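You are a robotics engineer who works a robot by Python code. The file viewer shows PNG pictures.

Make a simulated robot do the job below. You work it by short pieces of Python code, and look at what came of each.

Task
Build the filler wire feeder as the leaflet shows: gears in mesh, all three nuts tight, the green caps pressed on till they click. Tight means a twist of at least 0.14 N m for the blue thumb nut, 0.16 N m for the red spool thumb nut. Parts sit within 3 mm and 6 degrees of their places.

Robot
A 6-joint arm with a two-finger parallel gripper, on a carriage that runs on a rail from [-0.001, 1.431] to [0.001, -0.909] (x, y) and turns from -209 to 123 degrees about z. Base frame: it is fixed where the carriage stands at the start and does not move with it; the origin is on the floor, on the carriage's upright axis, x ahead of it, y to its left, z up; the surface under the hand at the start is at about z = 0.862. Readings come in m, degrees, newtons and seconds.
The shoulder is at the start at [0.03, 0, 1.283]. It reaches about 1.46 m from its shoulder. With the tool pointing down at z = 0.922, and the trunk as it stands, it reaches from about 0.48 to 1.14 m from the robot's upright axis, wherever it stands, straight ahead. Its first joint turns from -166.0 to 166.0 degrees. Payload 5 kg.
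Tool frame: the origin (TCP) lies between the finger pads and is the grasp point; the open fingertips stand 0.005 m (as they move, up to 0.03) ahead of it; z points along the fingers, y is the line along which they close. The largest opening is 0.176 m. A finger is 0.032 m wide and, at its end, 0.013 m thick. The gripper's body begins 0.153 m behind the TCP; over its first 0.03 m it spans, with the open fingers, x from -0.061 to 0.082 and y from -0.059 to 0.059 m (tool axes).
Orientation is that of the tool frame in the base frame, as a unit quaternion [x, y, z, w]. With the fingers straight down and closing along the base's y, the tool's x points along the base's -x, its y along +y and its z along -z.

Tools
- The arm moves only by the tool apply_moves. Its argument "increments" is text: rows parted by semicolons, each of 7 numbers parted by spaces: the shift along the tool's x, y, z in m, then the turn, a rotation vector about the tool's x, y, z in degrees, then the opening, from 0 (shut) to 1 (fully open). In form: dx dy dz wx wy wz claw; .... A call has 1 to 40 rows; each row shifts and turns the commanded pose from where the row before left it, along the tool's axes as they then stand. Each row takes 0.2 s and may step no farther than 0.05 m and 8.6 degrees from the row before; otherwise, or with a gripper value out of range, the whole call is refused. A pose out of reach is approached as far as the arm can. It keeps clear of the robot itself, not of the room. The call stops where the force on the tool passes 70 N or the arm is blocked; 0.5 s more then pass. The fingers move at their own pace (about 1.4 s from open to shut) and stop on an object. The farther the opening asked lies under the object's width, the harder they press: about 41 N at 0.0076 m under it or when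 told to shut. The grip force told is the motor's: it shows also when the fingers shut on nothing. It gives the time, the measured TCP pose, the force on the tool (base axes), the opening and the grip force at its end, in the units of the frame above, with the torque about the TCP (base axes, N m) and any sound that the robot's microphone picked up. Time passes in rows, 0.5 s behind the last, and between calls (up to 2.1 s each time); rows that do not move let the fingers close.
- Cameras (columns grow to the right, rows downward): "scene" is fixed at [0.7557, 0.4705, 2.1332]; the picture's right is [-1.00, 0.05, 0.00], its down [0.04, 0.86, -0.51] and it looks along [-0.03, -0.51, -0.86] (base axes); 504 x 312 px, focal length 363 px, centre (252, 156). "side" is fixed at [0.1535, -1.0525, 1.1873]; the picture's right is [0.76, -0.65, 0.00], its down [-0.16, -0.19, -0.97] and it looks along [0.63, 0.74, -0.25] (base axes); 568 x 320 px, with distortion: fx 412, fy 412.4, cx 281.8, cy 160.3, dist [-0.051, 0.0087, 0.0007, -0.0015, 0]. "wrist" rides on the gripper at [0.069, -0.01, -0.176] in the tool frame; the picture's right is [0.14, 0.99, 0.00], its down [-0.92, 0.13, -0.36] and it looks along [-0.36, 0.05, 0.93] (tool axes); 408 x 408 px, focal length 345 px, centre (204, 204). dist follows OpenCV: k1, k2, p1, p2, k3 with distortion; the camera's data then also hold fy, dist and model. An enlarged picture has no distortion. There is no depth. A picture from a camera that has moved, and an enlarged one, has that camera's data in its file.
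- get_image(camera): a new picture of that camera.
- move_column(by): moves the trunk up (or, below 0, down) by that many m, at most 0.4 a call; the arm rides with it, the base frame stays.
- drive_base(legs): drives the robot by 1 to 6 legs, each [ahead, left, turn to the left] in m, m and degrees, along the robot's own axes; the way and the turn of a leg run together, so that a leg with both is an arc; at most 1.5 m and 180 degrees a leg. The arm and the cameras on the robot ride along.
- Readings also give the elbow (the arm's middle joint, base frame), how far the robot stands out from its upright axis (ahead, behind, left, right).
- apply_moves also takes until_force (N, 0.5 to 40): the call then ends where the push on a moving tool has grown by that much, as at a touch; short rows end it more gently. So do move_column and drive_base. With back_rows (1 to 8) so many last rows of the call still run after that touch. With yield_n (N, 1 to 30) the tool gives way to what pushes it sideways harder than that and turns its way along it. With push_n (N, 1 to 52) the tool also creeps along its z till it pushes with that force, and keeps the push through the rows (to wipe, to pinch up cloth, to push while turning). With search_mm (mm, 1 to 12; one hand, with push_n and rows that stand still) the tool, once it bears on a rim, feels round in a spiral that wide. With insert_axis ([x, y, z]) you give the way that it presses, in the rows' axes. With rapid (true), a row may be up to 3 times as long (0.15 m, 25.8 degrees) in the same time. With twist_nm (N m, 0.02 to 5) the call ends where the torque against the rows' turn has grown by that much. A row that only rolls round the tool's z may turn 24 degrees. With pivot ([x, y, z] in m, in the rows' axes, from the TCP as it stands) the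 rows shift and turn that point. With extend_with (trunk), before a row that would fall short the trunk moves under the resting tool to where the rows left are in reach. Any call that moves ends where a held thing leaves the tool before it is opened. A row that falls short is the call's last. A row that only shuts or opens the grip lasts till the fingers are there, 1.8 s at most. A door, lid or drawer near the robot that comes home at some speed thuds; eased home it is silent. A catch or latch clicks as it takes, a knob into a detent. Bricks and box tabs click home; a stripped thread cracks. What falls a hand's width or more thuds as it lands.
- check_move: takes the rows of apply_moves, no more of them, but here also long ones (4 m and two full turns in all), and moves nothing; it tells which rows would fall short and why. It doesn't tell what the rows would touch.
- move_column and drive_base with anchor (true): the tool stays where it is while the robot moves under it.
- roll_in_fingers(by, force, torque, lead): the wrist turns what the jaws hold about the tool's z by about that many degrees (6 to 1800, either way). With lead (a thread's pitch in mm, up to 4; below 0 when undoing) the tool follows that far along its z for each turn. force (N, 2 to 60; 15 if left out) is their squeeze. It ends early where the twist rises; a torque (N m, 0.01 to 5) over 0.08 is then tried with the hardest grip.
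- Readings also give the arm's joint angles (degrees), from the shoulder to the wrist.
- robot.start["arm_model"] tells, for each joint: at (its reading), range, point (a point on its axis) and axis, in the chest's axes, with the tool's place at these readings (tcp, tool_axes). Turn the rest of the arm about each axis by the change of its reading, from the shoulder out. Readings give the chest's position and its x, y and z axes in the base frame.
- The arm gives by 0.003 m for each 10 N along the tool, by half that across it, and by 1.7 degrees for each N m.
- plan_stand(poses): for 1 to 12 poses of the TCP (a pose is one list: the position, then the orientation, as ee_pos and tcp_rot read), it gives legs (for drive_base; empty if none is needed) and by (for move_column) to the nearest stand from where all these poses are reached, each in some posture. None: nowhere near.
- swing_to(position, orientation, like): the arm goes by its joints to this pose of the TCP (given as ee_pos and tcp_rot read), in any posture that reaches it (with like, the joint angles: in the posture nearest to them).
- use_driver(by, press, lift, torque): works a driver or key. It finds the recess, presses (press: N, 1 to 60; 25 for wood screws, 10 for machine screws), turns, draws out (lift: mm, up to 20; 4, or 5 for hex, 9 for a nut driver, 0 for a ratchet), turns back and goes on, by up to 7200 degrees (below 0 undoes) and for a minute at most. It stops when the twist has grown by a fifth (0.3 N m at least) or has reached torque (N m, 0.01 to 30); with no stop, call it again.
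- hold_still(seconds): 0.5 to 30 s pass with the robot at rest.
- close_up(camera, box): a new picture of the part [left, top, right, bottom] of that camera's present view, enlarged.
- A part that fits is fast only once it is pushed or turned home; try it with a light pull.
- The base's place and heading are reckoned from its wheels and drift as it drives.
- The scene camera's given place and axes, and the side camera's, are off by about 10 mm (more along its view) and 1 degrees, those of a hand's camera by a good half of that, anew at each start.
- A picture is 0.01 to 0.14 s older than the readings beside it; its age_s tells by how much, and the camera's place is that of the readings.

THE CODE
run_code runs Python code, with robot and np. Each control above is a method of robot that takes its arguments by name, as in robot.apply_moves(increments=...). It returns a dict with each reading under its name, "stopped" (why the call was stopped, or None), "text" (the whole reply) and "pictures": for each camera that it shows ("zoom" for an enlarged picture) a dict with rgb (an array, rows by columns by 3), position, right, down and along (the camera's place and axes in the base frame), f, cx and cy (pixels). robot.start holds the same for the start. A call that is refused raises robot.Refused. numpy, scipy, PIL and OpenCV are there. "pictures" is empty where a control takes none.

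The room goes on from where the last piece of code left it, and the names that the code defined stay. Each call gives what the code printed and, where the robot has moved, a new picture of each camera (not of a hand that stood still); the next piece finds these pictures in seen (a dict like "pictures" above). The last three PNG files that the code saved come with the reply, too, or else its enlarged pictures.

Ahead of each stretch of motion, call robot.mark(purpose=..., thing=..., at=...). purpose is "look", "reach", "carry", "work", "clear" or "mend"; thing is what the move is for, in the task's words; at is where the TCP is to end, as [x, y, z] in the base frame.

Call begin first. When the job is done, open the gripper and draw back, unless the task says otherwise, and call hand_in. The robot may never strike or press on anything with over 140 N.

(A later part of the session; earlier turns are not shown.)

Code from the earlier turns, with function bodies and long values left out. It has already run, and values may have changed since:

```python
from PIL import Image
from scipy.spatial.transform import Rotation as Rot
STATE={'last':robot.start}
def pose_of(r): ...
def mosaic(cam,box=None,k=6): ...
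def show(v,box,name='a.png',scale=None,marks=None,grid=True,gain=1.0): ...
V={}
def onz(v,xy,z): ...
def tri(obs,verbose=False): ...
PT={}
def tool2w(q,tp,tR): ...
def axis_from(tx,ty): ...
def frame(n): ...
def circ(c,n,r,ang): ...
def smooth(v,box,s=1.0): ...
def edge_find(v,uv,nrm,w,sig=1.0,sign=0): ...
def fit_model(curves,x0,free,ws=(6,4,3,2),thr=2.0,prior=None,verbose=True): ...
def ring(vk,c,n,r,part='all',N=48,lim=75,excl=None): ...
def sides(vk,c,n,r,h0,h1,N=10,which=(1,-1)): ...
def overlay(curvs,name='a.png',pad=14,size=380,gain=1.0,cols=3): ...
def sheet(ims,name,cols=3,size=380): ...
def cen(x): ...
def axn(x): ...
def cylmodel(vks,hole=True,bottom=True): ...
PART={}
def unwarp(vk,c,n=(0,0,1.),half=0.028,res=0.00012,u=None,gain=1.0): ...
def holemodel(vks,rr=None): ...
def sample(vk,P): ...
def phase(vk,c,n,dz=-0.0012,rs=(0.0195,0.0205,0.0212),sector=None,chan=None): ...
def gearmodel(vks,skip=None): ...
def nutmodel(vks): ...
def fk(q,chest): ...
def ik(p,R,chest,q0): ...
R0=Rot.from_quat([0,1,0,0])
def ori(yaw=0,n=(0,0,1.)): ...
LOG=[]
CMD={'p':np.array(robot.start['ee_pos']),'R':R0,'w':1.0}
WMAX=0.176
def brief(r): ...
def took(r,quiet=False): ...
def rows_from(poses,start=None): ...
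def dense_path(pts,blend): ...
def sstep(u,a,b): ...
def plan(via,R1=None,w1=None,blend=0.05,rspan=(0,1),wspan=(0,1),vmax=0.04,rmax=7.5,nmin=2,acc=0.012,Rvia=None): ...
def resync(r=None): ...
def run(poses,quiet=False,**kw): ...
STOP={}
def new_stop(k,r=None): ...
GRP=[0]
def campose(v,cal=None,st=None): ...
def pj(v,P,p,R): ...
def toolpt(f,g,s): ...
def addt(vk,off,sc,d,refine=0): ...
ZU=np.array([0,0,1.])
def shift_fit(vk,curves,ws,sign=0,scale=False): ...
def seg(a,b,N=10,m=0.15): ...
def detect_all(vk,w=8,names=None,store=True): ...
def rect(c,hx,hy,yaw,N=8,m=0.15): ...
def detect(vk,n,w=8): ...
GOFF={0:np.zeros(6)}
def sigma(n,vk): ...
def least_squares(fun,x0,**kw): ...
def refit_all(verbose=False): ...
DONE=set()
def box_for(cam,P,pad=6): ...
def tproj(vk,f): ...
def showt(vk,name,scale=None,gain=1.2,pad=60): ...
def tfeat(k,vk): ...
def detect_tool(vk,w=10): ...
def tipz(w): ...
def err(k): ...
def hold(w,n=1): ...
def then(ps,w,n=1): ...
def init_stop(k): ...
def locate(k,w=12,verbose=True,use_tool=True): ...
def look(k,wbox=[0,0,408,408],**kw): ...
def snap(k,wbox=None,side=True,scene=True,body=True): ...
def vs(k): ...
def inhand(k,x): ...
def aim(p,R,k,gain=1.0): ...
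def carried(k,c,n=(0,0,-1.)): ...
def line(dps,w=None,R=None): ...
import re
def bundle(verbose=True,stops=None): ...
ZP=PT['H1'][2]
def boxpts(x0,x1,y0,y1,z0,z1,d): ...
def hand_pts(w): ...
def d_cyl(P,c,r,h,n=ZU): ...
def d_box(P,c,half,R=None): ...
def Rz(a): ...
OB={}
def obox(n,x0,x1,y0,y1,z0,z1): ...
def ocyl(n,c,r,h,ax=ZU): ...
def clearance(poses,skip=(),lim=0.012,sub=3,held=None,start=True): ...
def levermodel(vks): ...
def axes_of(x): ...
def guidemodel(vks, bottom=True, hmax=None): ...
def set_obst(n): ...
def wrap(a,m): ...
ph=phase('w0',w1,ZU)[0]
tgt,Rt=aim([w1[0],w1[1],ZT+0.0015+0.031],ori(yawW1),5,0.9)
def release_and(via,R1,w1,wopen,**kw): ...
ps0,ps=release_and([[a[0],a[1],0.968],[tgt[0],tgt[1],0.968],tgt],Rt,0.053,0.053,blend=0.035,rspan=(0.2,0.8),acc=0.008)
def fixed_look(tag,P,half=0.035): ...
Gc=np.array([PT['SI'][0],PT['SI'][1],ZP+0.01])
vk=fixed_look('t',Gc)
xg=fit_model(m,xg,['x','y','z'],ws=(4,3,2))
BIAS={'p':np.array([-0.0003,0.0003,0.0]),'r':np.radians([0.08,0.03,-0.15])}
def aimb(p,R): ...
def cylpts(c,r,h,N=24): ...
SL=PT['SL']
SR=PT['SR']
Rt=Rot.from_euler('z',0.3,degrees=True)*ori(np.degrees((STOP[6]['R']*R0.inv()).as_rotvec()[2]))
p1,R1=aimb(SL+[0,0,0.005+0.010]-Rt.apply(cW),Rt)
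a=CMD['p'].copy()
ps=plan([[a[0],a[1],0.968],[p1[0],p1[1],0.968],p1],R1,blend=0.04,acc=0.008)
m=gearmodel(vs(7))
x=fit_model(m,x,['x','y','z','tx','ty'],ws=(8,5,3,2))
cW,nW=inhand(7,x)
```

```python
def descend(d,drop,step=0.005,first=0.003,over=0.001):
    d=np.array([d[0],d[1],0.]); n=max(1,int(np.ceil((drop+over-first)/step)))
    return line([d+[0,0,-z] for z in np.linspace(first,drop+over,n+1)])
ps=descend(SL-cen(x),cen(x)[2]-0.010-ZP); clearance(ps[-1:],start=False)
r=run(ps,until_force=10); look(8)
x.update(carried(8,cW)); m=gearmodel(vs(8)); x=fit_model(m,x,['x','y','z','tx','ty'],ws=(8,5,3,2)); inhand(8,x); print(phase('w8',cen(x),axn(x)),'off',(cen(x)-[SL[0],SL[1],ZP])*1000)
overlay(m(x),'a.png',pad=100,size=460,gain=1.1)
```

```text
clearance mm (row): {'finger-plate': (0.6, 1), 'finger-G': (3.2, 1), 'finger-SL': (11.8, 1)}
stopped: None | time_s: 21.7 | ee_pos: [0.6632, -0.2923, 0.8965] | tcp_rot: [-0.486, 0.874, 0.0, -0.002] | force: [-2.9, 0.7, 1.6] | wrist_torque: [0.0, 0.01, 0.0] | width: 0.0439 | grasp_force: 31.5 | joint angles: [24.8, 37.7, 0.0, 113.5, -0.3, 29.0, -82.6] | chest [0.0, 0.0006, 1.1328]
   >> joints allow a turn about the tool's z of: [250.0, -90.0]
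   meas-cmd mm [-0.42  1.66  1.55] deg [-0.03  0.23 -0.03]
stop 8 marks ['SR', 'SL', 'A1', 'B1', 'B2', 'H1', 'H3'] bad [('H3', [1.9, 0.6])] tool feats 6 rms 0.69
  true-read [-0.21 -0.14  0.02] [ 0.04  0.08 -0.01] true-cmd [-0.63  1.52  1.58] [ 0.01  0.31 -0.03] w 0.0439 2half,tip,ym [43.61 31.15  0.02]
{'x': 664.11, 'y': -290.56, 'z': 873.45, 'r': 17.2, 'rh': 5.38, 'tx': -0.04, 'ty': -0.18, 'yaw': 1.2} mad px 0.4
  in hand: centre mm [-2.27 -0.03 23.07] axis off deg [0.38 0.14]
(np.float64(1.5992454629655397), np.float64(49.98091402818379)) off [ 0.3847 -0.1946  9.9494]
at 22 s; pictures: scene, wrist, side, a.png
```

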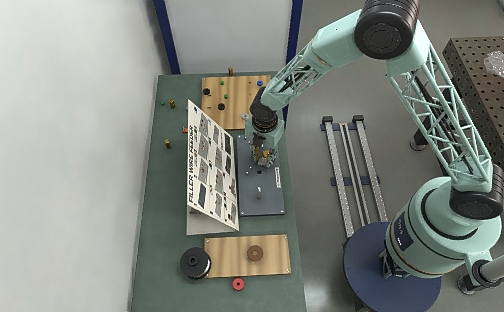

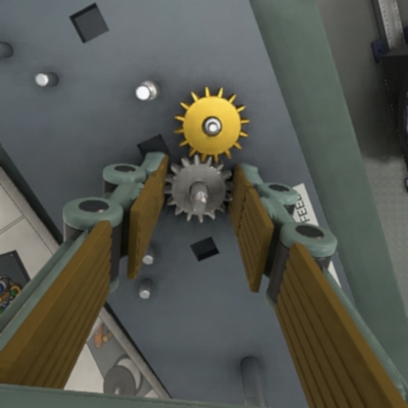

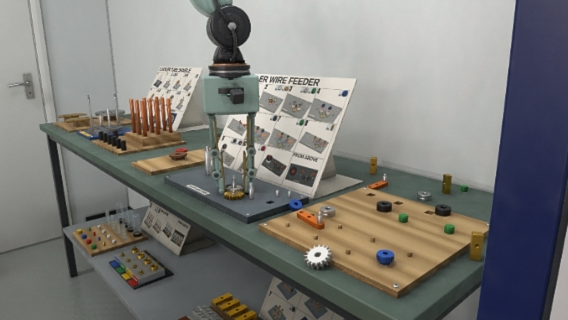

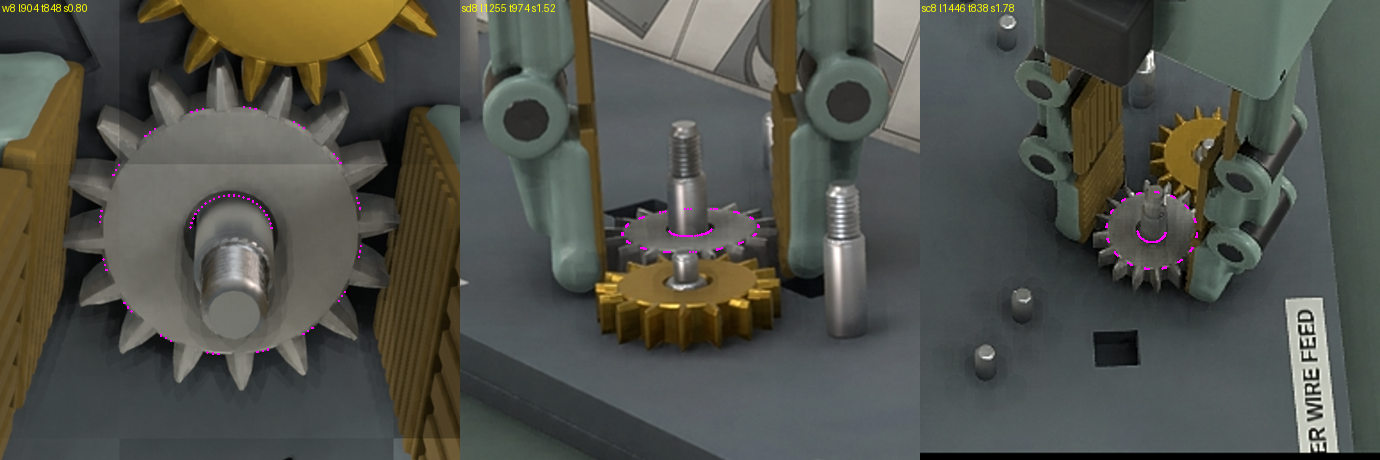

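```python
ocyl('W1',[SL[0],SL[1],ZP+.01],.0226,.01)
def joints_along(ps,every=1):
    q=np.array(STATE['last']['joint angles']); ch=np.array(STATE['last']['chest position']); out=[]
    for p,R,w in ps:
        q,e=ik(p,R,ch,q); out.append(np.r_[q[[0,1,3,4,5,6]],e])
    out=np.array(out); print('  joints end',np.round(out[-1],1),'min|q5|',np.round(np.abs(out[:,4]).min(),1),'max step',np.round(np.abs(np.diff(out[:,:6],axis=0)).max(0),1),'max err',round(out[:,6].max(),3),'q7 range',np.round([out[:,5].min(),out[:,5].max()]))
x2=PART['W2']; n2=axn(x2); ph=phase('w0',cen(x2),n2)[0]; yaw2=wrap(ph+11.25,22.5); print(x2,ph,yaw2)
Rt=ori(yaw2,n2); grasp2=cen(x2)+n2*(0.031-0.0085)
p1,R1=aimb(grasp2+n2*0.024,Rt); a=CMD['p'].copy()
ps0,ps=release_and([[a[0],a[1],0.975],p1+n2*0.06,p1],R1,0.056,0.052,blend=0.05,rspan=(0.15,0.85),acc=0.008,wspan=(0.2,0.6))
print(len(ps)); clearance(ps0+ps,skip=('W1',)); clearance([(grasp2,Rt,0.054/WMAX)],start=False); joints_along(ps)
robot.mark(purpose='clear',thing='white gear',at=[float(a[0]),float(a[1]),0.95]); run(ps0,quiet=True)
robot.mark(purpose='reach',thing='second white gear',at=[float(v) for v in grasp2])
r=run(ps); look(9)
x=dict(x2); x['yaw']=np.radians(ph); m=gearmodel(vs(9)); x=fit_model(m,x,['x','y','z','tx','ty'],ws=(6,4,3,2)); inhand(9,x); print(phase('w9',cen(x),axn(x)))
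overlay(m(x),'a.png',pad=100,size=460,gain=1.1)
```

```text
{'x': np.float64(0.5842084178407158), 'y': np.float64(-0.6371624802310794), 'z': np.float64(0.8652046626017115), 'r': np.float64(0.017201552908215442), 'rh': np.float64(0.005508157571754623), 'tx': np.float64(-0.41375856281707885), 'ty': np.float64(0.0030775800012010574), 'yaw': np.float64(-0.1616645881861262)} -9.628314293975285 1.6216857060247154
16
  clearance mm (row): {'finger-plate': (0.3, 1), 'finger-G': (4.6, 1)}
  clearance mm (row): {'finger-tray': (2.3, 1), 'finger-table': (2.9, 1), 'finger-W2': (4.4, 1)}
  joints end [  57.8   41.7  106.3   48.5   26.9 -102.4    0. ] min|q5| 26.9 max step [4.1 2.4 2.5 6.4 2.7 2. ] max err 0.0 q7 range [-102.  -83.]
stopped: None | time_s: 26.2 | ee_pos: [0.5661, -0.6368, 0.9087] | tcp_rot: [-0.013, 0.979, -0.003, 0.204] | force: [-1.4, 0.0, -0.4] | wrist_torque: [-0.04, -0.01, 0.01] | width: 0.0549 | grasp_force: 0.0 | joint angles: [57.7, 41.7, 0.0, 106.1, 47.7, 27.2, -101.4] | chest [0.0004, 0.0005, 1.1328]
   >> joints allow a turn about the tool's z of: [270.0, -70.0]
   meas-cmd mm [0.29 0.53 0.92] deg [ 0.25  0.19 -0.22]
stop 9 marks ['T1', 'T2', 'T3', 'A2', 'X1', 'X3', 'g1', 'g5', 'L2a', 'L2b'] bad [('T1', [-1.8, -0.2]), ('T3', [0.9, 2.7]), ('g1', [0.7, 1.8])] tool feats 14 rms 1.03
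  true-read [-0.8  -0.83 -0.62] [0.08 0.03 0.17] true-cmd [-0.51 -0.3   0.3 ] [ 0.33  0.22 -0.04] w 0.0549 2half,tip,ym [55.68 31.19  0.01]
{'x': 584.1, 'y': -637.23, 'z': 865.25, 'r': 17.2, 'rh': 5.51, 'tx': -23.67, 'ty': -0.14, 'yaw': -9.63} mad px 0.31
  in hand: centre mm [-0.15  0.31 46.77] axis off deg [ 0.16 -0.01]
(np.float64(-9.702448976644213), np.float64(77.98803698343487))
at 26 s; pictures: scene, wrist, side, a.png
```

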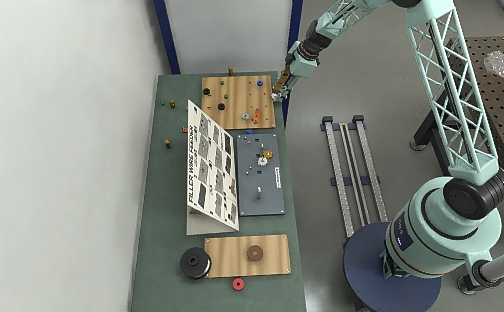

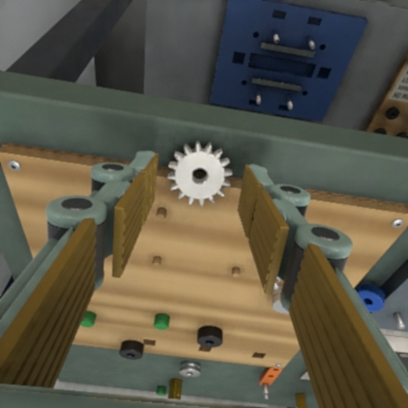

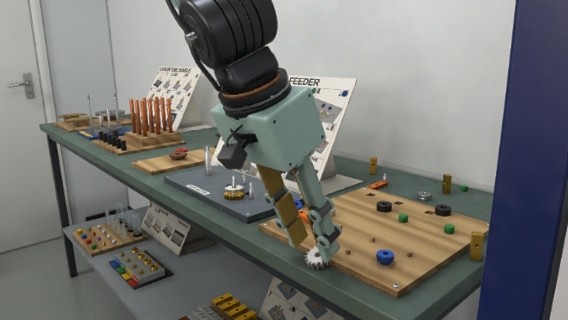

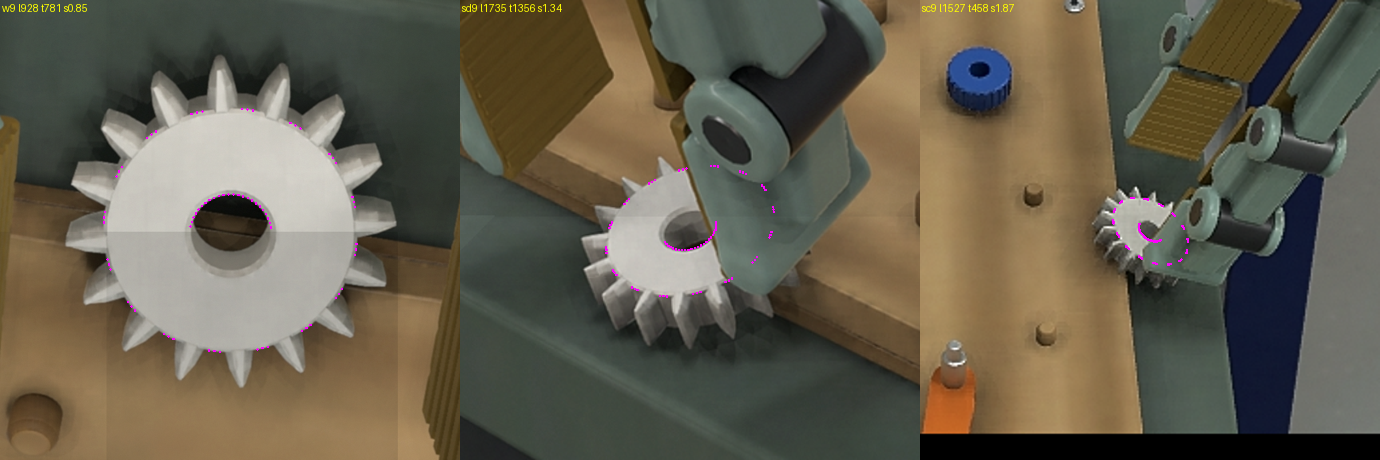

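```python
vk=fixed_look('t',Gc+[0.012,0.016,0],0.05)
xg=fit_model(gearmodel(vk),xg,['x','y','z'],ws=(4,3,2)); phb=phase('sct',cen(xg),ZU,chan=(.5,.5,-1))[0]; print('brass',(cen(xg)-Gc)*1000,phb,'W1',phase('sct',np.array([SL[0],SL[1],ZP+.01]),ZU))
c9,_=inhand(9,x)
def grab(k,c,cwant,wgrip,wopen=None,vmax=0.012):
    """from the pause at stop k: bring the part's point c (tool axes) to cwant, then close"""
    d=STOP[k]['R'].apply(np.asarray(c)-cwant)
    ps=plan([CMD['p']+d],None,None if wopen is None else wopen/WMAX,vmax=vmax,acc=0.007)
    return ps,then(then(ps,ps[-1][2]),wgrip/WMAX)
ps,pg=grab(9,c9,[0,0,0.0227],0.0372,0.052); clearance(ps)
r=run(pg); assert 0.042<r['width']<0.046
al=np.degrees(np.arctan2(SR[1]-cen(xg)[1],SR[0]-cen(xg)[0])); phw=11.25+2*al-phb; yawR=-50+wrap(phw-11.25+50,22.5); print(al,phw%22.5,yawR)
cW=np.array([0,0,0.0227]); Rt=ori(yawR); p1,R1=aimb(SR+[0,0,0.015]-Rt.apply(cW),Rt); a=CMD['p'].copy()
ps=plan([a+n2*0.02+[0,0,0.06],[p1[0],p1[1],0.972],p1],R1,blend=0.04,acc=0.008,rspan=(0.1,0.85))
del OB['W2']; DONE.add('W2'); clearance(ps,held=cylpts(cW,.0226,.01)); joints_along(ps)
robot.mark(purpose='carry',thing='second white gear',at=[float(p1[0]),float(p1[1]),float(ZP+0.033)])
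r=run(ps); look(10)
x.update(carried(10,cW)); ph=phase('w10',cen(x),axn(x))[0]; x['yaw']=np.radians(ph)
m=gearmodel(vs(10)); x=fit_model(m,x,['x','y','z','tx','ty'],ws=(8,5,3,2)); cW,nW=inhand(10,x); print(phase('w10',cen(x),axn(x)),'want',wrap(phw,22.5),'off',(cen(x)-SR)*1000)
overlay(m(x),'a.png',pad=60,size=460,gain=1.1)
```

```text
{'x': 640.57, 'y': -323.33, 'z': 873.47, 'r': 17.1, 'rh': 5.86, 'tx': 0.0, 'ty': 0.0, 'yaw': 6.53} mad px 0.4
brass [ 0.5856  0.2382 -0.0302] 6.3287986221500585 W1 (np.float64(1.8484456151142983), np.float64(73.5621208410719))
  in hand: centre mm [-0.15  0.31 46.77] axis off deg [ 0.16 -0.01]
  clearance mm (row): {'finger-tray': (2.1, 4), 'finger-table': (2.8, 4), 'finger-W2': (3.3, 4)}
stopped: None | time_s: 28.3 | ee_pos: [0.5746, -0.6361, 0.887] | tcp_rot: [-0.013, 0.979, -0.003, 0.204] | force: [-0.5, -0.9, 0.4] | wrist_torque: [0.04, -0.05, 0.03] | width: 0.0438 | grasp_force: 31.5 | joint angles: [57.1, 43.4, 0.0, 105.9, 49.9, 26.0, -103.4] | chest [0.0003, 0.0004, 1.1328]
   >> mean force: [-0.15, 0.12, 0.23] / joints allow a turn about the tool's z of: [270.0, -70.0]
   meas-cmd mm [-0.95  0.87  1.23] deg [ 0.25  0.19 -0.22]
-54.98580251603523 7.449596345779483 -48.80040365422052
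  clearance mm (row): {'held-table': (1.2, 1), 'held-tray': (2.5, 1), 'finger-tray': (4.2, 1), 'finger-table': (5.0, 1)}
  joints end [ 29.4  36.1 108.7  -0.1  35.1  19.4   0. ] min|q5| 25.9 max step [ 3.7  2.9  1.7  8.4  3.5 17.6] max err 0.0 q7 range [-104.   19.]
stopped: None | time_s: 31.6 | ee_pos: [0.6641, -0.3544, 0.9396] | tcp_rot: [0.413, 0.911, -0.002, 0.001] | force: [0.2, 0.5, 0.3] | wrist_torque: [-0.03, 0.0, -0.02] | width: 0.0438 | grasp_force: 31.6 | joint angles: [29.1, 36.1, 0.0, 109.0, -0.2, 34.8, 19.8] | chest [0.0002, 0.0005, 1.1328]
   >> joints allow a turn about the tool's z of: [150.0, -190.0]
   meas-cmd mm [-0.    2.39  0.34] deg [-0.18  0.02 -0.12]
stop 10 marks ['P1', 'P2', 'T1', 'SL', 'A1', 'A2', 'B1', 'B2', 'H1', 'H2', 'H3'] bad [('B1', [-1.8, 0.8]), ('B2', [-1.7, 0.3])] tool feats 12 rms 0.89
  true-read [-0.12  0.43 -0.42] [ 0.05 -0.03  0.01] true-cmd [-0.12  2.83 -0.08] [-0.13 -0.01 -0.11] w 0.0438 2half,tip,ym [43.5  31.06  0.03]
{'x': 664.2, 'y': -354.48, 'z': 915.91, 'r': 17.2, 'rh': 5.51, 'tx': -0.11, 'ty': -0.36, 'yaw': 8.45} mad px 0.3
  in hand: centre mm [-0.46 -0.13 23.28] axis off deg [-0.38 -0.42]
(np.float64(8.455851665586485), np.float64(37.18646131057368)) want 7.449596345779483 off [ 0.3939  2.0099 14.3436]
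at 32 s; pictures: scene, wrist, side, a.png
```

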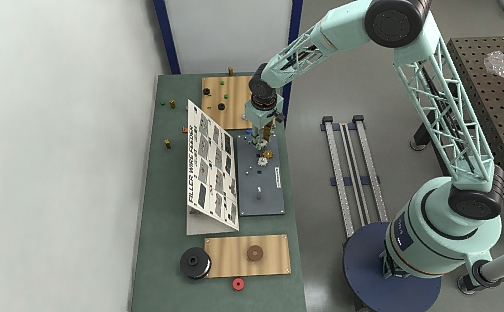

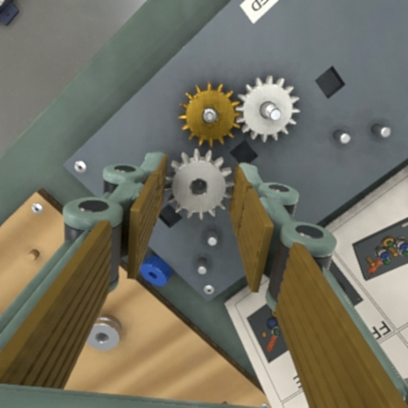

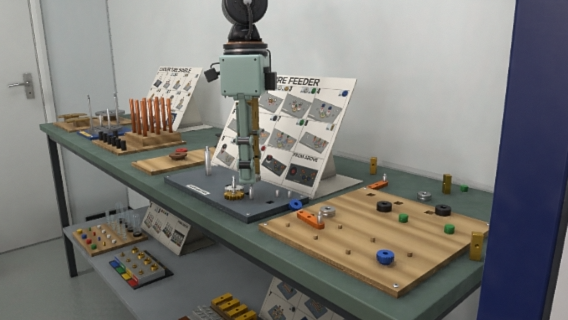

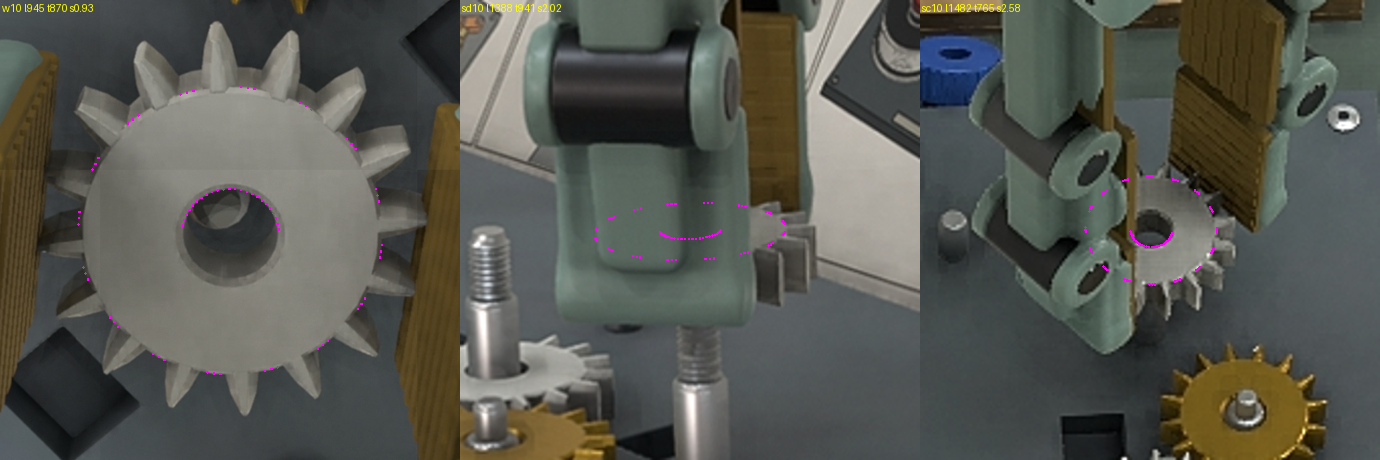

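```python
d=SR-cen(x)+[-0.0003,0,0]
ps=descend(d,cen(x)[2]-0.010-ZP); Rn=Rot.from_euler('z',-1.0,degrees=True)*CMD['R']; ps=[(p,Rn,w) for p,_,w in ps]; clearance(ps[-1:],start=False)
r=run(ps,until_force=10); look(11)
x.update(carried(11,cW)); x['yaw']=np.radians(7.5); m=gearmodel(['w11','sc11']); x=fit_model(m,x,['x','y','z'],ws=(8,5,3,2)); inhand(11,x); print(phase('w11',cen(x),axn(x)),'off',(cen(x)-[SR[0],SR[1],ZP])*1000)
show(V['w11'],[700,400,1900,1500],'a.png',gain=1.2)
```

```text
clearance mm (row): {'finger-plate': (1.5, 1), 'finger-G': (6.8, 1), 'finger-SR': (11.8, 1)}
stopped: stopped in row 10: the force on the tool changed by as much as was asked; the commanded pose now lies on the row's line, as far along as the tool got | time_s: 34.4 | ee_pos: [0.6625, -0.3574, 0.8971] | tcp_rot: [0.421, 0.907, 0.001, 0.0] | force: [0.3, 4.5, 1.0] | wrist_torque: [0.06, -0.02, 0.02] | width: 0.0438 | grasp_force: 31.7 | joint angles: [29.5, 39.1, 0.0, 109.7, 0.3, 31.2, 20.1] | chest [0.0003, 0.0006, 1.1328]
   >> joints allow a turn about the tool's z of: [150.0, -190.0] / stopped in row 10: the force on the tool changed by as much as was asked; the commanded pose now lies on the row's line, as far along as the tool got
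   meas-cmd mm [-0.91  1.4   1.24] deg [ 0.18 -0.02 -0.15]
stop 11 marks ['P1', 'P2', 'T1', 'SR', 'SL', 'SI', 'A1', 'A2', 'B1', 'H1', 'H3'] bad [('H3', [0.4, -2.6])] tool feats 12 rms 0.85
  true-read [ 0.87  0.8  -0.02] [-0.02 -0.04  0.  ] true-cmd [ 0.87  0.8  -0.02] [-0.02 -0.04  0.  ] w 0.0438 2half,tip,ym [43.5  31.09  0.02]
{'x': 663.67, 'y': -357.04, 'z': 873.55, 'r': 17.2, 'rh': 5.51, 'tx': -0.09, 'ty': -0.08, 'yaw': 7.5} mad px 0.33
  in hand: centre mm [-0.54 -0.1  23.53] axis off deg [ 0. -0.]
(np.float64(6.95380889332389), np.float64(51.215529718989444)) off [-0.1285 -0.5454 10.0489]
at 34 s; pictures: scene, wrist, side, a.png
```

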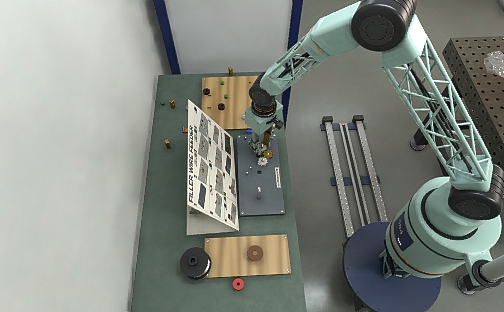

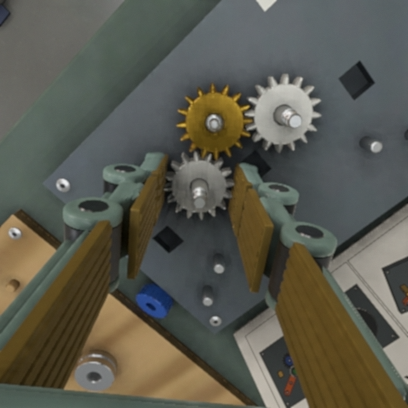

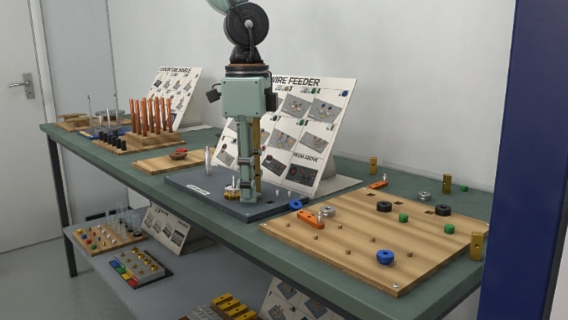

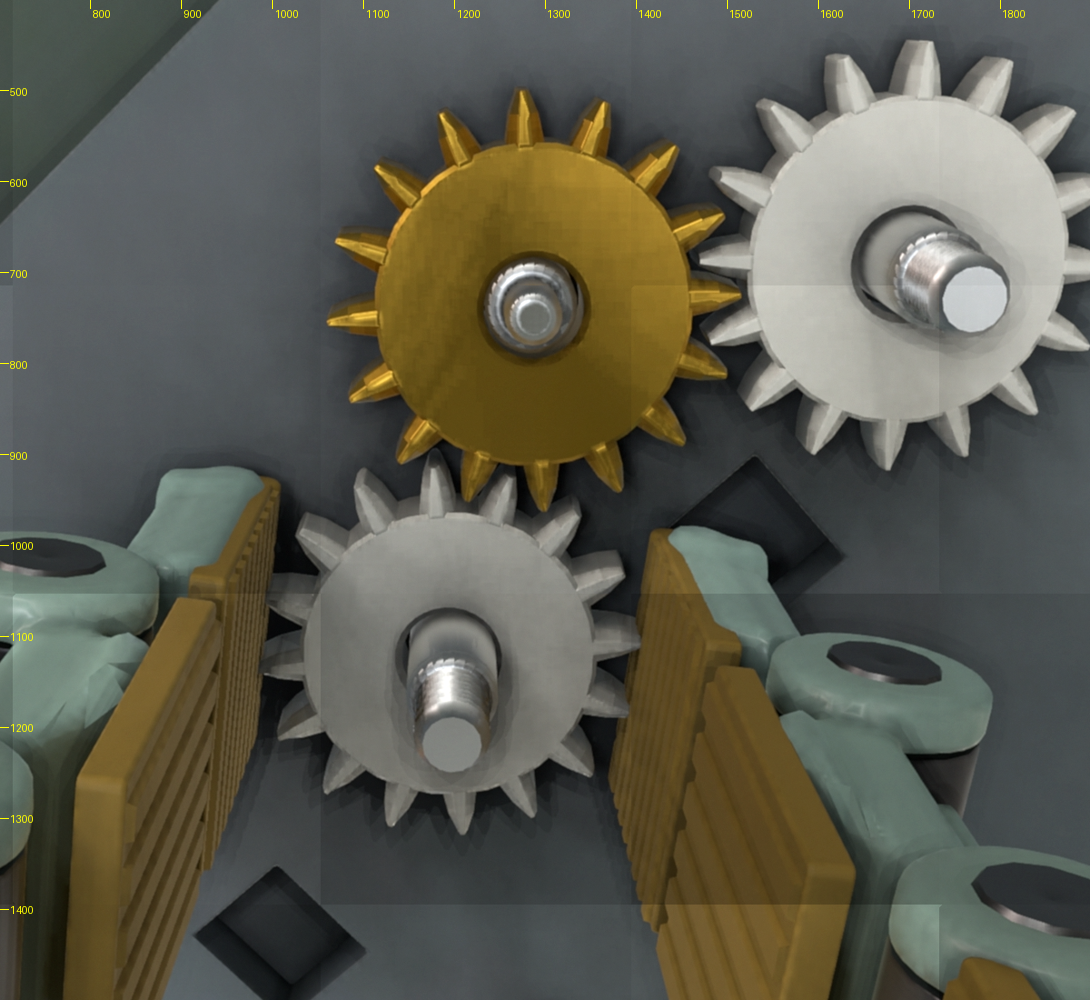

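```python
def run(poses,quiet=False,**kw):
    assert len(poses)<=40,len(poses)
    start=(CMD['p'].copy(),CMD['R'],CMD['w'])
    r=robot.apply_moves(increments='; '.join(rows_from(poses)),**kw); took(r,quiet)
    CMD['p'],CMD['R'],CMD['w']=poses[-1]
    p,R=pose_of(r)
    if r['stopped']:
        mm=re.search(r'row (\d+)',r['stopped'])
        if mm and "row's line" in r['stopped'] and 'back_rows' not in kw:
            i=int(mm.group(1))-1; A=([start]+list(poses))[i]; B=poses[i]; dv=B[0]-A[0]; L=dv@dv
            t=((p-A[0])@dv)/L if L>1e-12 else 1.0
            CMD['p']=A[0]+dv*t; CMD['R']=Rot.from_rotvec(np.clip(t,0,1)*(B[1]*A[1].inv()).as_rotvec())*A[1]; CMD['w']=B[2]
        else: resync(r)
    elif any(k in kw for k in('push_n','yield_n','search_mm')): resync(r)
    if not quiet: print('   meas-cmd mm',np.round((p-CMD['p'])*1000,2),'deg',np.round(np.degrees((R*CMD['R'].inv()).as_rotvec()),2))
    return r
CMD['p']=np.array([ps[-1][0][0],ps[-1][0][1],0.8971]); CMD['R']=Rn; STOP[11]['cmd']=(CMD['p'].copy(),Rn)
ocyl('W2',[SR[0],SR[1],ZP+.01],.0226,.01)
bundle(); refit_all(); SR,SL,SI=PT['SR'],PT['SL'],PT['SI']
a=CMD['p'].copy()
ps0,ps=release_and([[a[0],a[1],0.95],[a[0]+0.04,a[1]-0.01,0.995]],ori(-25),0.035,0.052,blend=0.04,rspan=(0.4,1),acc=0.008,wspan=(0.4,1))
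clearance(ps0+ps,skip=('W2',))
robot.mark(purpose='clear',thing='second white gear',at=[float(v) for v in ps[-1][0]]); run(ps0+ps)
robot.mark(purpose='reach',thing='green cap',at=[1.094,-0.631,0.882])
before=pose_of(STATE['last'])[0]
r=took(robot.drive_base(legs=[[0,-0.33,0]])); print(r['text'])
```

```text
cost 72.86475940372503 964 map moved mm [0.52 0.89 0.14]
scene [ 1.1729  0.1309 -0.2202] [ 5.2917 -2.9144  0.9084]
side [-0.612   0.1855  0.8364] [-0.8469  6.7875  4.5237]
wrist [-0.5224  0.3524  0.4022] [ 0.6762  2.5619 -4.5591]
{'sa': 31.02, 'sb': 59.09, 'sz1': -224.15, 'sz2': -165.1, 'kx': 17.21, 'ky': 17.81, 'kz2': -45.17, 'hw': 15.99} {0: array([ 0.  ,  0.  , -0.01,  0.01,  0.  ,  0.  ])}
stop 0 true-read [ 0.2  -0.1  -0.08] [-0.03  0.01 -0.13] true-cmd [ 0.2  -0.1  -0.08] [-0.03  0.01 -0.01] w 0.176 2half,tip,ym [176.99   6.05   0.02]
stop 1 true-read [-0.3   0.47  0.76] [-0.06  0.01 -0.12] true-cmd [-0.3   0.47  0.76] [-0.06  0.01 -0.12] w 0.176 2half,tip,ym [177.02   6.06  -0.09]
stop 2 true-read [-0.22  0.22 -0.03] [-0.05 -0.04  0.02] true-cmd [-0.63  1.35  0.67] [ 0.11 -0.04 -0.25] w 0.058 2half,tip,ym [58.87 31.1   0.15]
stop 3 true-read [-0.01  0.14 -0.18] [ 0.01 -0.09  0.02] true-cmd [-0.39  0.83 -0.02] [ 0.26  0.14 -0.25] w 0.0439 2half,tip,ym [44.03 31.14  0.07]
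stop 4 true-read [-0.08 -0.91  0.04] [0.03 0.21 0.07] true-cmd [-0.7   1.17 -0.98] [-0.02  0.07 -0.32] w 0.0439 2half,tip,ym [43.79 31.17 -0.01]
stop 5 true-read [ 1.03 -0.53  0.11] [0.03 0.08 0.07] true-cmd [-0.06  1.25  0.18] [-0.1   0.03 -0.32] w 0.0439 2half,tip,ym [43.81 31.22  0.04]
stop 6 true-read [ 0.33  0.33 -0.59] [-0.01  0.    0.06] true-cmd [-0.19 -1.53  0.8 ] [ 0.16  0.02 -0.04] w 0.0439 2half,tip,ym [43.34 31.23 -0.  ]
stop 7 true-read [-0.17  0.87 -0.21] [ 0.04 -0.02 -0.01] true-cmd [-0.92  1.48  0.49] [ 0.01  0.21 -0.04] w 0.0439 2half,tip,ym [43.23 31.18  0.02]
stop 8 true-read [-0.13 -0.51  0.19] [ 0.07  0.02 -0.01] true-cmd [-0.55  1.15  1.74] [ 0.04  0.25 -0.04] w 0.0439 2half,tip,ym [43.51 31.26  0.11]
stop 9 true-read [-0.93 -0.79 -0.44] [0.06 0.02 0.15] true-cmd [-0.64 -0.26  0.48] [ 0.3   0.21 -0.06] w 0.0549 2half,tip,ym [55.58 31.33  0.11]
stop 10 true-read [-0.17  0.19 -0.33] [ 0.06 -0.02 -0.  ] true-cmd [-0.17  2.58  0.  ] [-0.12 -0.   -0.12] w 0.0438 2half,tip,ym [43.4  31.15  0.13]
stop 11 true-read [0.78 0.58 0.17] [-0.   -0.03 -0.  ] true-cmd [-0.13  1.99  0.17] [ 0.18 -0.05 -0.15] w 0.0438 2half,tip,ym [43.4  31.19  0.13]
big []
  clearance mm (row): {'finger-plate': (2.5, 1), 'finger-G': (8.0, 1)}
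stopped: None | time_s: 37.6 | ee_pos: [0.7039, -0.3679, 0.9961] | tcp_rot: [0.218, 0.976, -0.002, -0.001] | force: [0.0, 0.1, 0.6] | wrist_torque: [-0.03, 0.04, -0.02] | width: 0.0354 | grasp_force: 0.1 | joint angles: [28.6, 35.2, 0.0, 101.1, -0.2, 43.7, -3.2] | chest [0.0003, 0.0005, 1.1328]
   >> joints allow a turn about the tool's z of: [170.0, -170.0]
   meas-cmd mm [0.49 0.9  1.1 ] deg [-0.2   0.16 -0.18]
stopped: None | time_s: 39.7 | ee_pos: [0.7031, -0.6965, 0.9948] | tcp_rot: [0.219, 0.976, 0.002, -0.001] | force: [-1.4, -1.2, -0.1] | wrist_torque: [0.15, 0.01, 0.0] | width: 0.0354 | grasp_force: 0.1 | joint angles: [28.8, 35.3, 0.0, 101.0, 0.2, 43.9, -3.7] | chest [0.0006, -0.3286, 1.1335]
time_s: 39.7
ee_pos: [0.7031, -0.6965, 0.9948]
tcp_rot: [0.219, 0.976, 0.002, -0.001]
force: [-1.4, -1.2, -0.1]
wrist_torque: [0.15, 0.01, 0.0]
width: 0.0354
grasp_force: 0.1
joint angles: [28.8, 35.3, 0.0, 101.0, 0.2, 43.9, -3.7]
elbow: [0.3903, -0.5245, 1.6353]
trunk travel left (down, up): [-0.1, 0.25]
robot x, y, heading: [-0.001, -0.3305, 0.0]
stands out: [0.776, 0.247, 1.989, 0.812]
chest position: [0.0006, -0.3286, 1.1335]
chest axes: [[1.0, -0.0001, 0.0], [0.0001, 1.0, 0.0005], [0.0, -0.0005, 1.0]]
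at 40 s; pictures: scene, wrist, side
```

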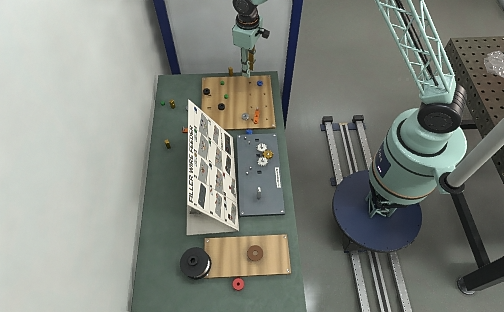

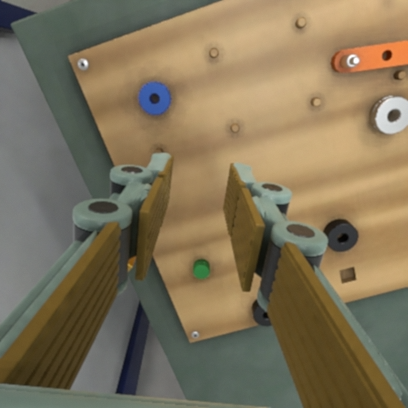

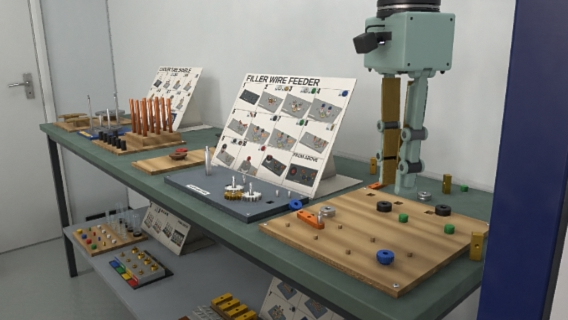

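```python
GRP[0]=1; resync(); look(12)
s=STOP[12]; GOFF[1]=np.r_[s['p']-s['pr'],0,0,0]; OFF=GOFF[1][:3].copy()
CMD['p']=s['p'].copy(); CMD['R']=s['R']; s['cmd']=(s['p'].copy(),s['R']); BIAS={'p':np.zeros(3),'r':np.zeros(3)}
def pose_map(r):
    p,R=pose_of(r); go=GOFF[GRP[0]]
    return p+go[:3]+np.cross(go[3:],p-[0.68,-0.4,0.9]),Rot.from_rotvec(go[3:])*R
def resync(r=None):
    CMD['p'],CMD['R']=pose_map(r or STATE['last'])
def run(poses,quiet=False,**kw):
    assert len(poses)<=40,len(poses)
    start=(CMD['p'].copy(),CMD['R'],CMD['w'])
    r=robot.apply_moves(increments='; '.join(rows_from(poses)),**kw); took(r,quiet)
    CMD['p'],CMD['R'],CMD['w']=poses[-1]
    p,R=pose_map(r)
    if r['stopped']:
        mm=re.search(r'row (\d+)',r['stopped'])
        if mm and "row's line" in r['stopped'] and 'back_rows' not in kw:
            i=int(mm.group(1))-1; A=([start]+list(poses))[i]; B=poses[i]; dv=B[0]-A[0]; L=dv@dv
            t=((p-A[0])@dv)/L if L>1e-12 else 1.0
            CMD['p']=A[0]+dv*t; CMD['R']=Rot.from_rotvec(np.clip(t,0,1)*(B[1]*A[1].inv()).as_rotvec())*A[1]; CMD['w']=B[2]
        else: resync(r)
    elif any(k in kw for k in('push_n','yield_n','search_mm')): resync(r)
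    if not quiet: print('   meas-cmd mm',np.round((p-CMD['p'])*1000,2),'deg',np.round(np.degrees((R*CMD['R'].inv()).as_rotvec()),2))
    return r
c3=cen(PART['C3']); print(c3,PART['C3'])
lean=12; nl=axis_from(np.radians(-lean),0); Rt=ori(0,nl)
# the cap's middle lies on the tool axis, 2.0 mm behind the fingertips' middle
cmid=c3-[0,0,0.0065]; g3=cmid+nl*(tipz(0.0173)-0.0018)
clearance([(g3,Rt,0.027/WMAX)],start=False); clearance([(g3,Rt,0.0173/WMAX)],start=False,skip=('C3',))
hov=g3+[0,0,0.03]
ps=plan([[0.9,-0.67,0.995],hov+[-0.015,-0.003,0.06],hov],Rt,0.028/WMAX,blend=0.06,acc=0.008); print(len(ps)); clearance(ps); joints_along(ps)
```

```text
stop 12 marks ['T3', 'T4', 'X2', 'g2', 'g4', 'g5', 'N1h'] bad [('T3', [-2.4, -0.1]), ('g4', [1.7, -0.9])] tool feats 12 rms 0.83
  true-read [ 0.88 -0.87  0.03] [-0.06  0.1   0.08] true-cmd [ 0.88 -0.87  0.03] [-0.06  0.1   0.08] w 0.0354 2half,tip,ym [36.18 30.94  0.04]
[ 1.0984 -0.6318  0.8602] {'x': np.float64(1.0983661921713967), 'y': np.float64(-0.6317829216576755), 'z': np.float64(0.8601934462195958), 'r': np.float64(0.008649750054704492), 'h': np.float64(0.012852931355663306), 'rh': 0, 'tx': 0, 'ty': 0}
  clearance mm (row): {'finger-table': (0.4, 1), 'finger-C3': (4.7, 1), 'finger-Q2': (10.1, 1), 'body-wall': (17.1, 1)}
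  clearance mm (row): {'finger-table': (1.1, 1), 'finger-Q2': (10.0, 1), 'body-wall': (17.1, 1)}
15
  clearance mm (row): {'body-wall': (17.1, 15)}
  joints end [ 17.   61.9  53.7   4.4  53.  -19.3   0. ] min|q5| 44.0 max step [1.3 3.2 5.7 0.4 1.7 1.9] max err 0.0 q7 range [-19.  -4.]
at 40 s; pictures: 835_zoom.png, 836_zoom.png, 837_zoom.png
```

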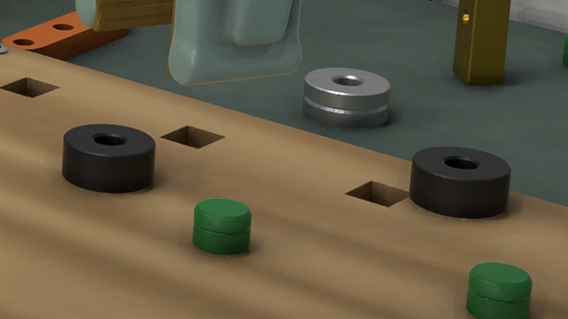

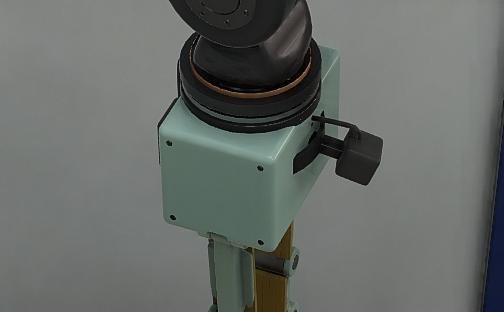

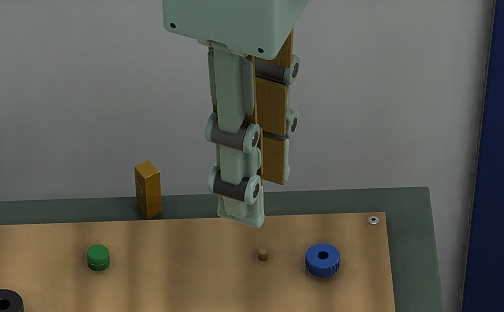

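```python
def blank(name='a.png'):
    Image.new('RGB',(8,8)).save(name)
lean=11; nl=axis_from(np.radians(-lean),0); Rt=ori(0,nl)
cC=np.array([0,0,tipz(0.0173)-0.0075])     # cap's top centre in tool axes
g3=c3-Rt.apply(cC)
clearance([(g3,Rt,0.027/WMAX)],start=False)
hov=g3+[0,0,0.028]
ps=plan([[0.9,-0.67,0.995],hov+[-0.015,-0.003,0.06],hov],Rt,0.028/WMAX,blend=0.06,acc=0.007); clearance(ps)
r=run(ps); look(13)
x=dict(PART['C3']); m=cylmodel(['w13','sd0','sc0'],False); x=fit_model(m,x,['x','y','z'],ws=(8,5,3,2)); c13,_=inhand(13,x)
overlay(m(x),'a.png',pad=60,size=460,gain=1.3); show(V['w13'],[0,0,2448,2448],'b.png',gain=1.2)
```

```text
clearance mm (row): {'finger-table': (1.5, 1), 'finger-C3': (4.7, 1), 'body-wall': (12.5, 1)}
  clearance mm (row): {'body-wall': (12.5, 15)}
stopped: None | time_s: 43.1 | ee_pos: [1.0936, -0.6305, 0.9122] | tcp_rot: [0.003, 0.995, 0.001, 0.096] | force: [0.0, -0.7, 0.1] | wrist_torque: [0.01, -0.03, -0.01] | width: 0.0273 | grasp_force: 0.0 | joint angles: [16.9, 62.6, 0.0, 51.9, 4.0, 55.0, -18.6] | chest [-0.0017, -0.3278, 1.1343]
   >> joints allow a turn about the tool's z of: [190.0, -150.0]
   meas-cmd mm [0.31 0.41 2.45] deg [ 0.15 -0.02 -0.33]
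stop 13 marks [] bad [] tool feats 12 rms 0.73
  true-read [-0.65  0.08 -2.43] [-0.05  0.05  0.13] true-cmd [-1.22  1.36 -0.01] [ 0.1   0.03 -0.2 ] w 0.0273 2half,tip,ym [27.99 30.57 -0.01]
{'x': 1098.25, 'y': -631.87, 'z': 860.23, 'r': 8.65, 'h': 12.85, 'rh': 0.0, 'tx': 0.0, 'ty': 0.0} mad px 0.28
  in hand: centre mm [ 4.21 -1.51 49.64] axis off deg [-10.9   0.1]
at 43 s; pictures: scene, wrist, side, a.png, b.png
```

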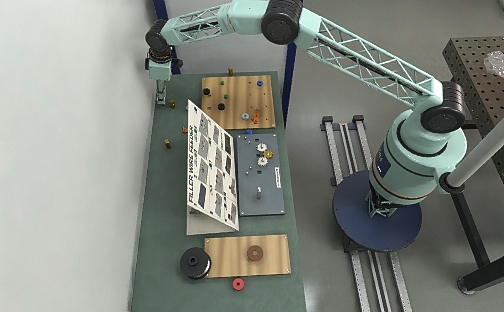

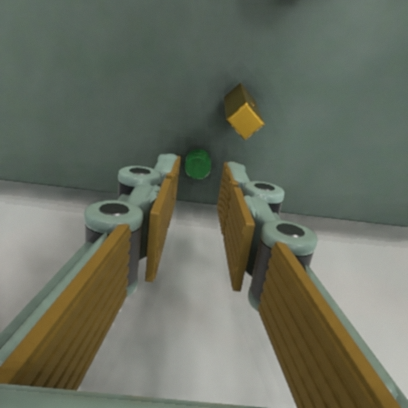

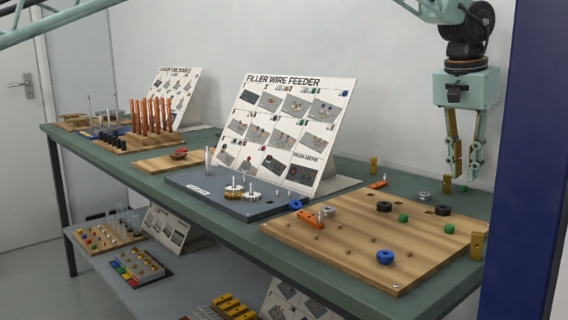

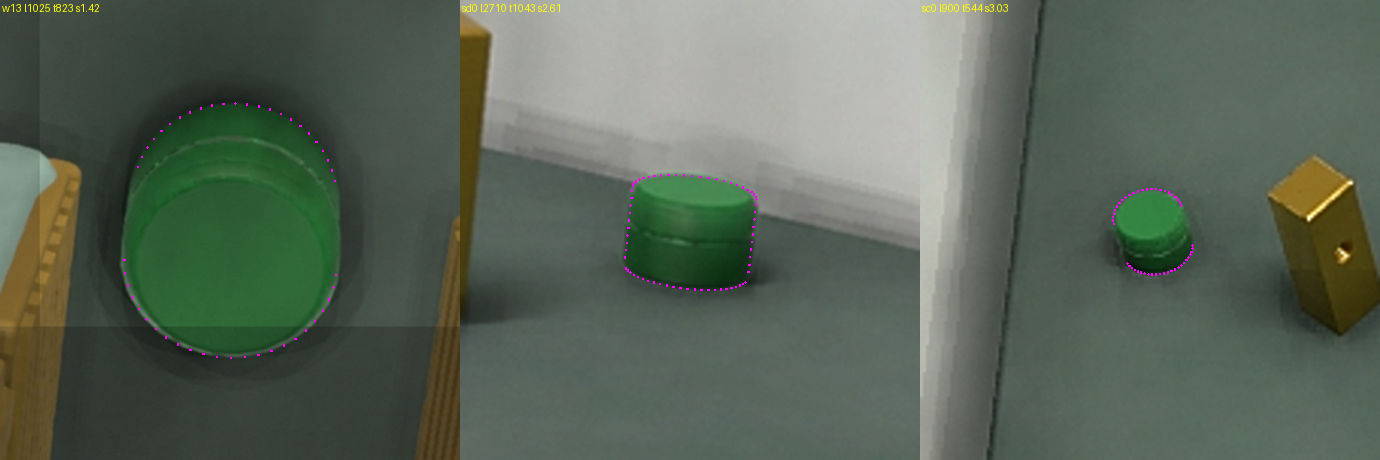

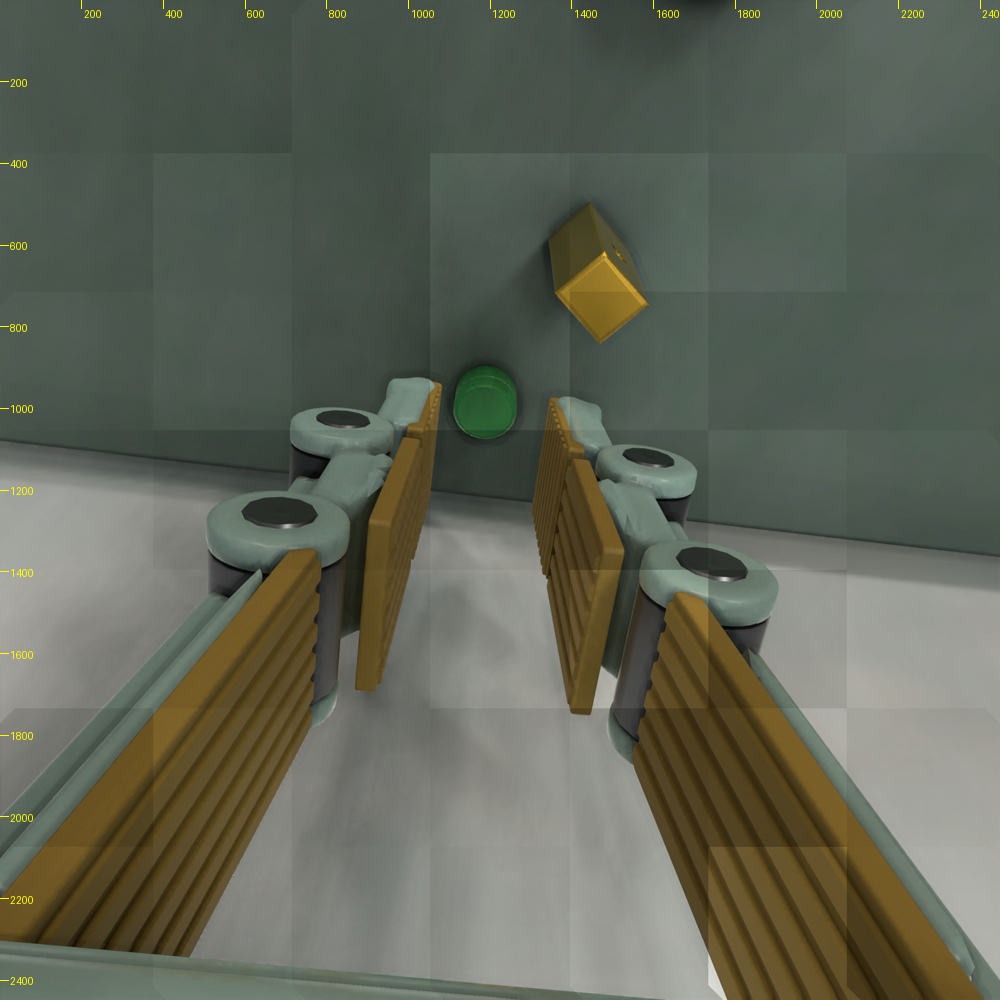

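```python
cC=np.array([0,0,0.0298-0.0072])
ps,pg=grab(13,c13,cC,0.009,0.026); clearance(ps)
r=run(pg); assert 0.014<r['width']<0.019
look(14,side=True,scene=True)
m=cylmodel(['w14','sd14'],False); x=fit_model(m,x,['x','y','z'],ws=(8,5,3,2)); cC,nC=inhand(14,x)
overlay(m(x),'a.png',pad=60,size=460,gain=1.3)
```

```text
clearance mm (row): {'finger-table': (2.3, 4), 'finger-C3': (2.7, 4), 'body-wall': (11.5, 4)}
stopped: None | time_s: 44.5 | ee_pos: [1.0949, -0.6323, 0.883] | tcp_rot: [0.002, 0.996, 0.001, 0.094] | force: [0.1, 0.0, 0.5] | wrist_torque: [-0.01, -0.03, 0.03] | width: 0.018 | grasp_force: 29.8 | joint angles: [17.0, 64.4, 0.0, 51.4, 4.1, 54.0, -18.8] | chest [-0.0016, -0.3278, 1.1343]
   >> mean force: [-0.32, 0.07, 0.15] / joints allow a turn about the tool's z of: [190.0, -150.0]
   meas-cmd mm [0.6  0.08 0.6 ] deg [ 0.14  0.22 -0.22]
stop 14 marks [] bad [] tool feats 12 rms 0.41
  true-read [ 0.38 -0.35 -0.55] [ 0.01 -0.01  0.04] true-cmd [0.1  0.6  0.02] [ 0.14  0.21 -0.18] w 0.018 2half,tip,ym [16.79 29.72  0.12]
{'x': 1097.85, 'y': -632.66, 'z': 860.6, 'r': 8.65, 'h': 12.85, 'rh': 0.0, 'tx': 0.0, 'ty': 0.0} mad px 0.47
  in hand: centre mm [ 1.56 -0.06 21.94] axis off deg [-10.73   0.14]
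at 45 s; pictures: scene, wrist, side, a.png
```

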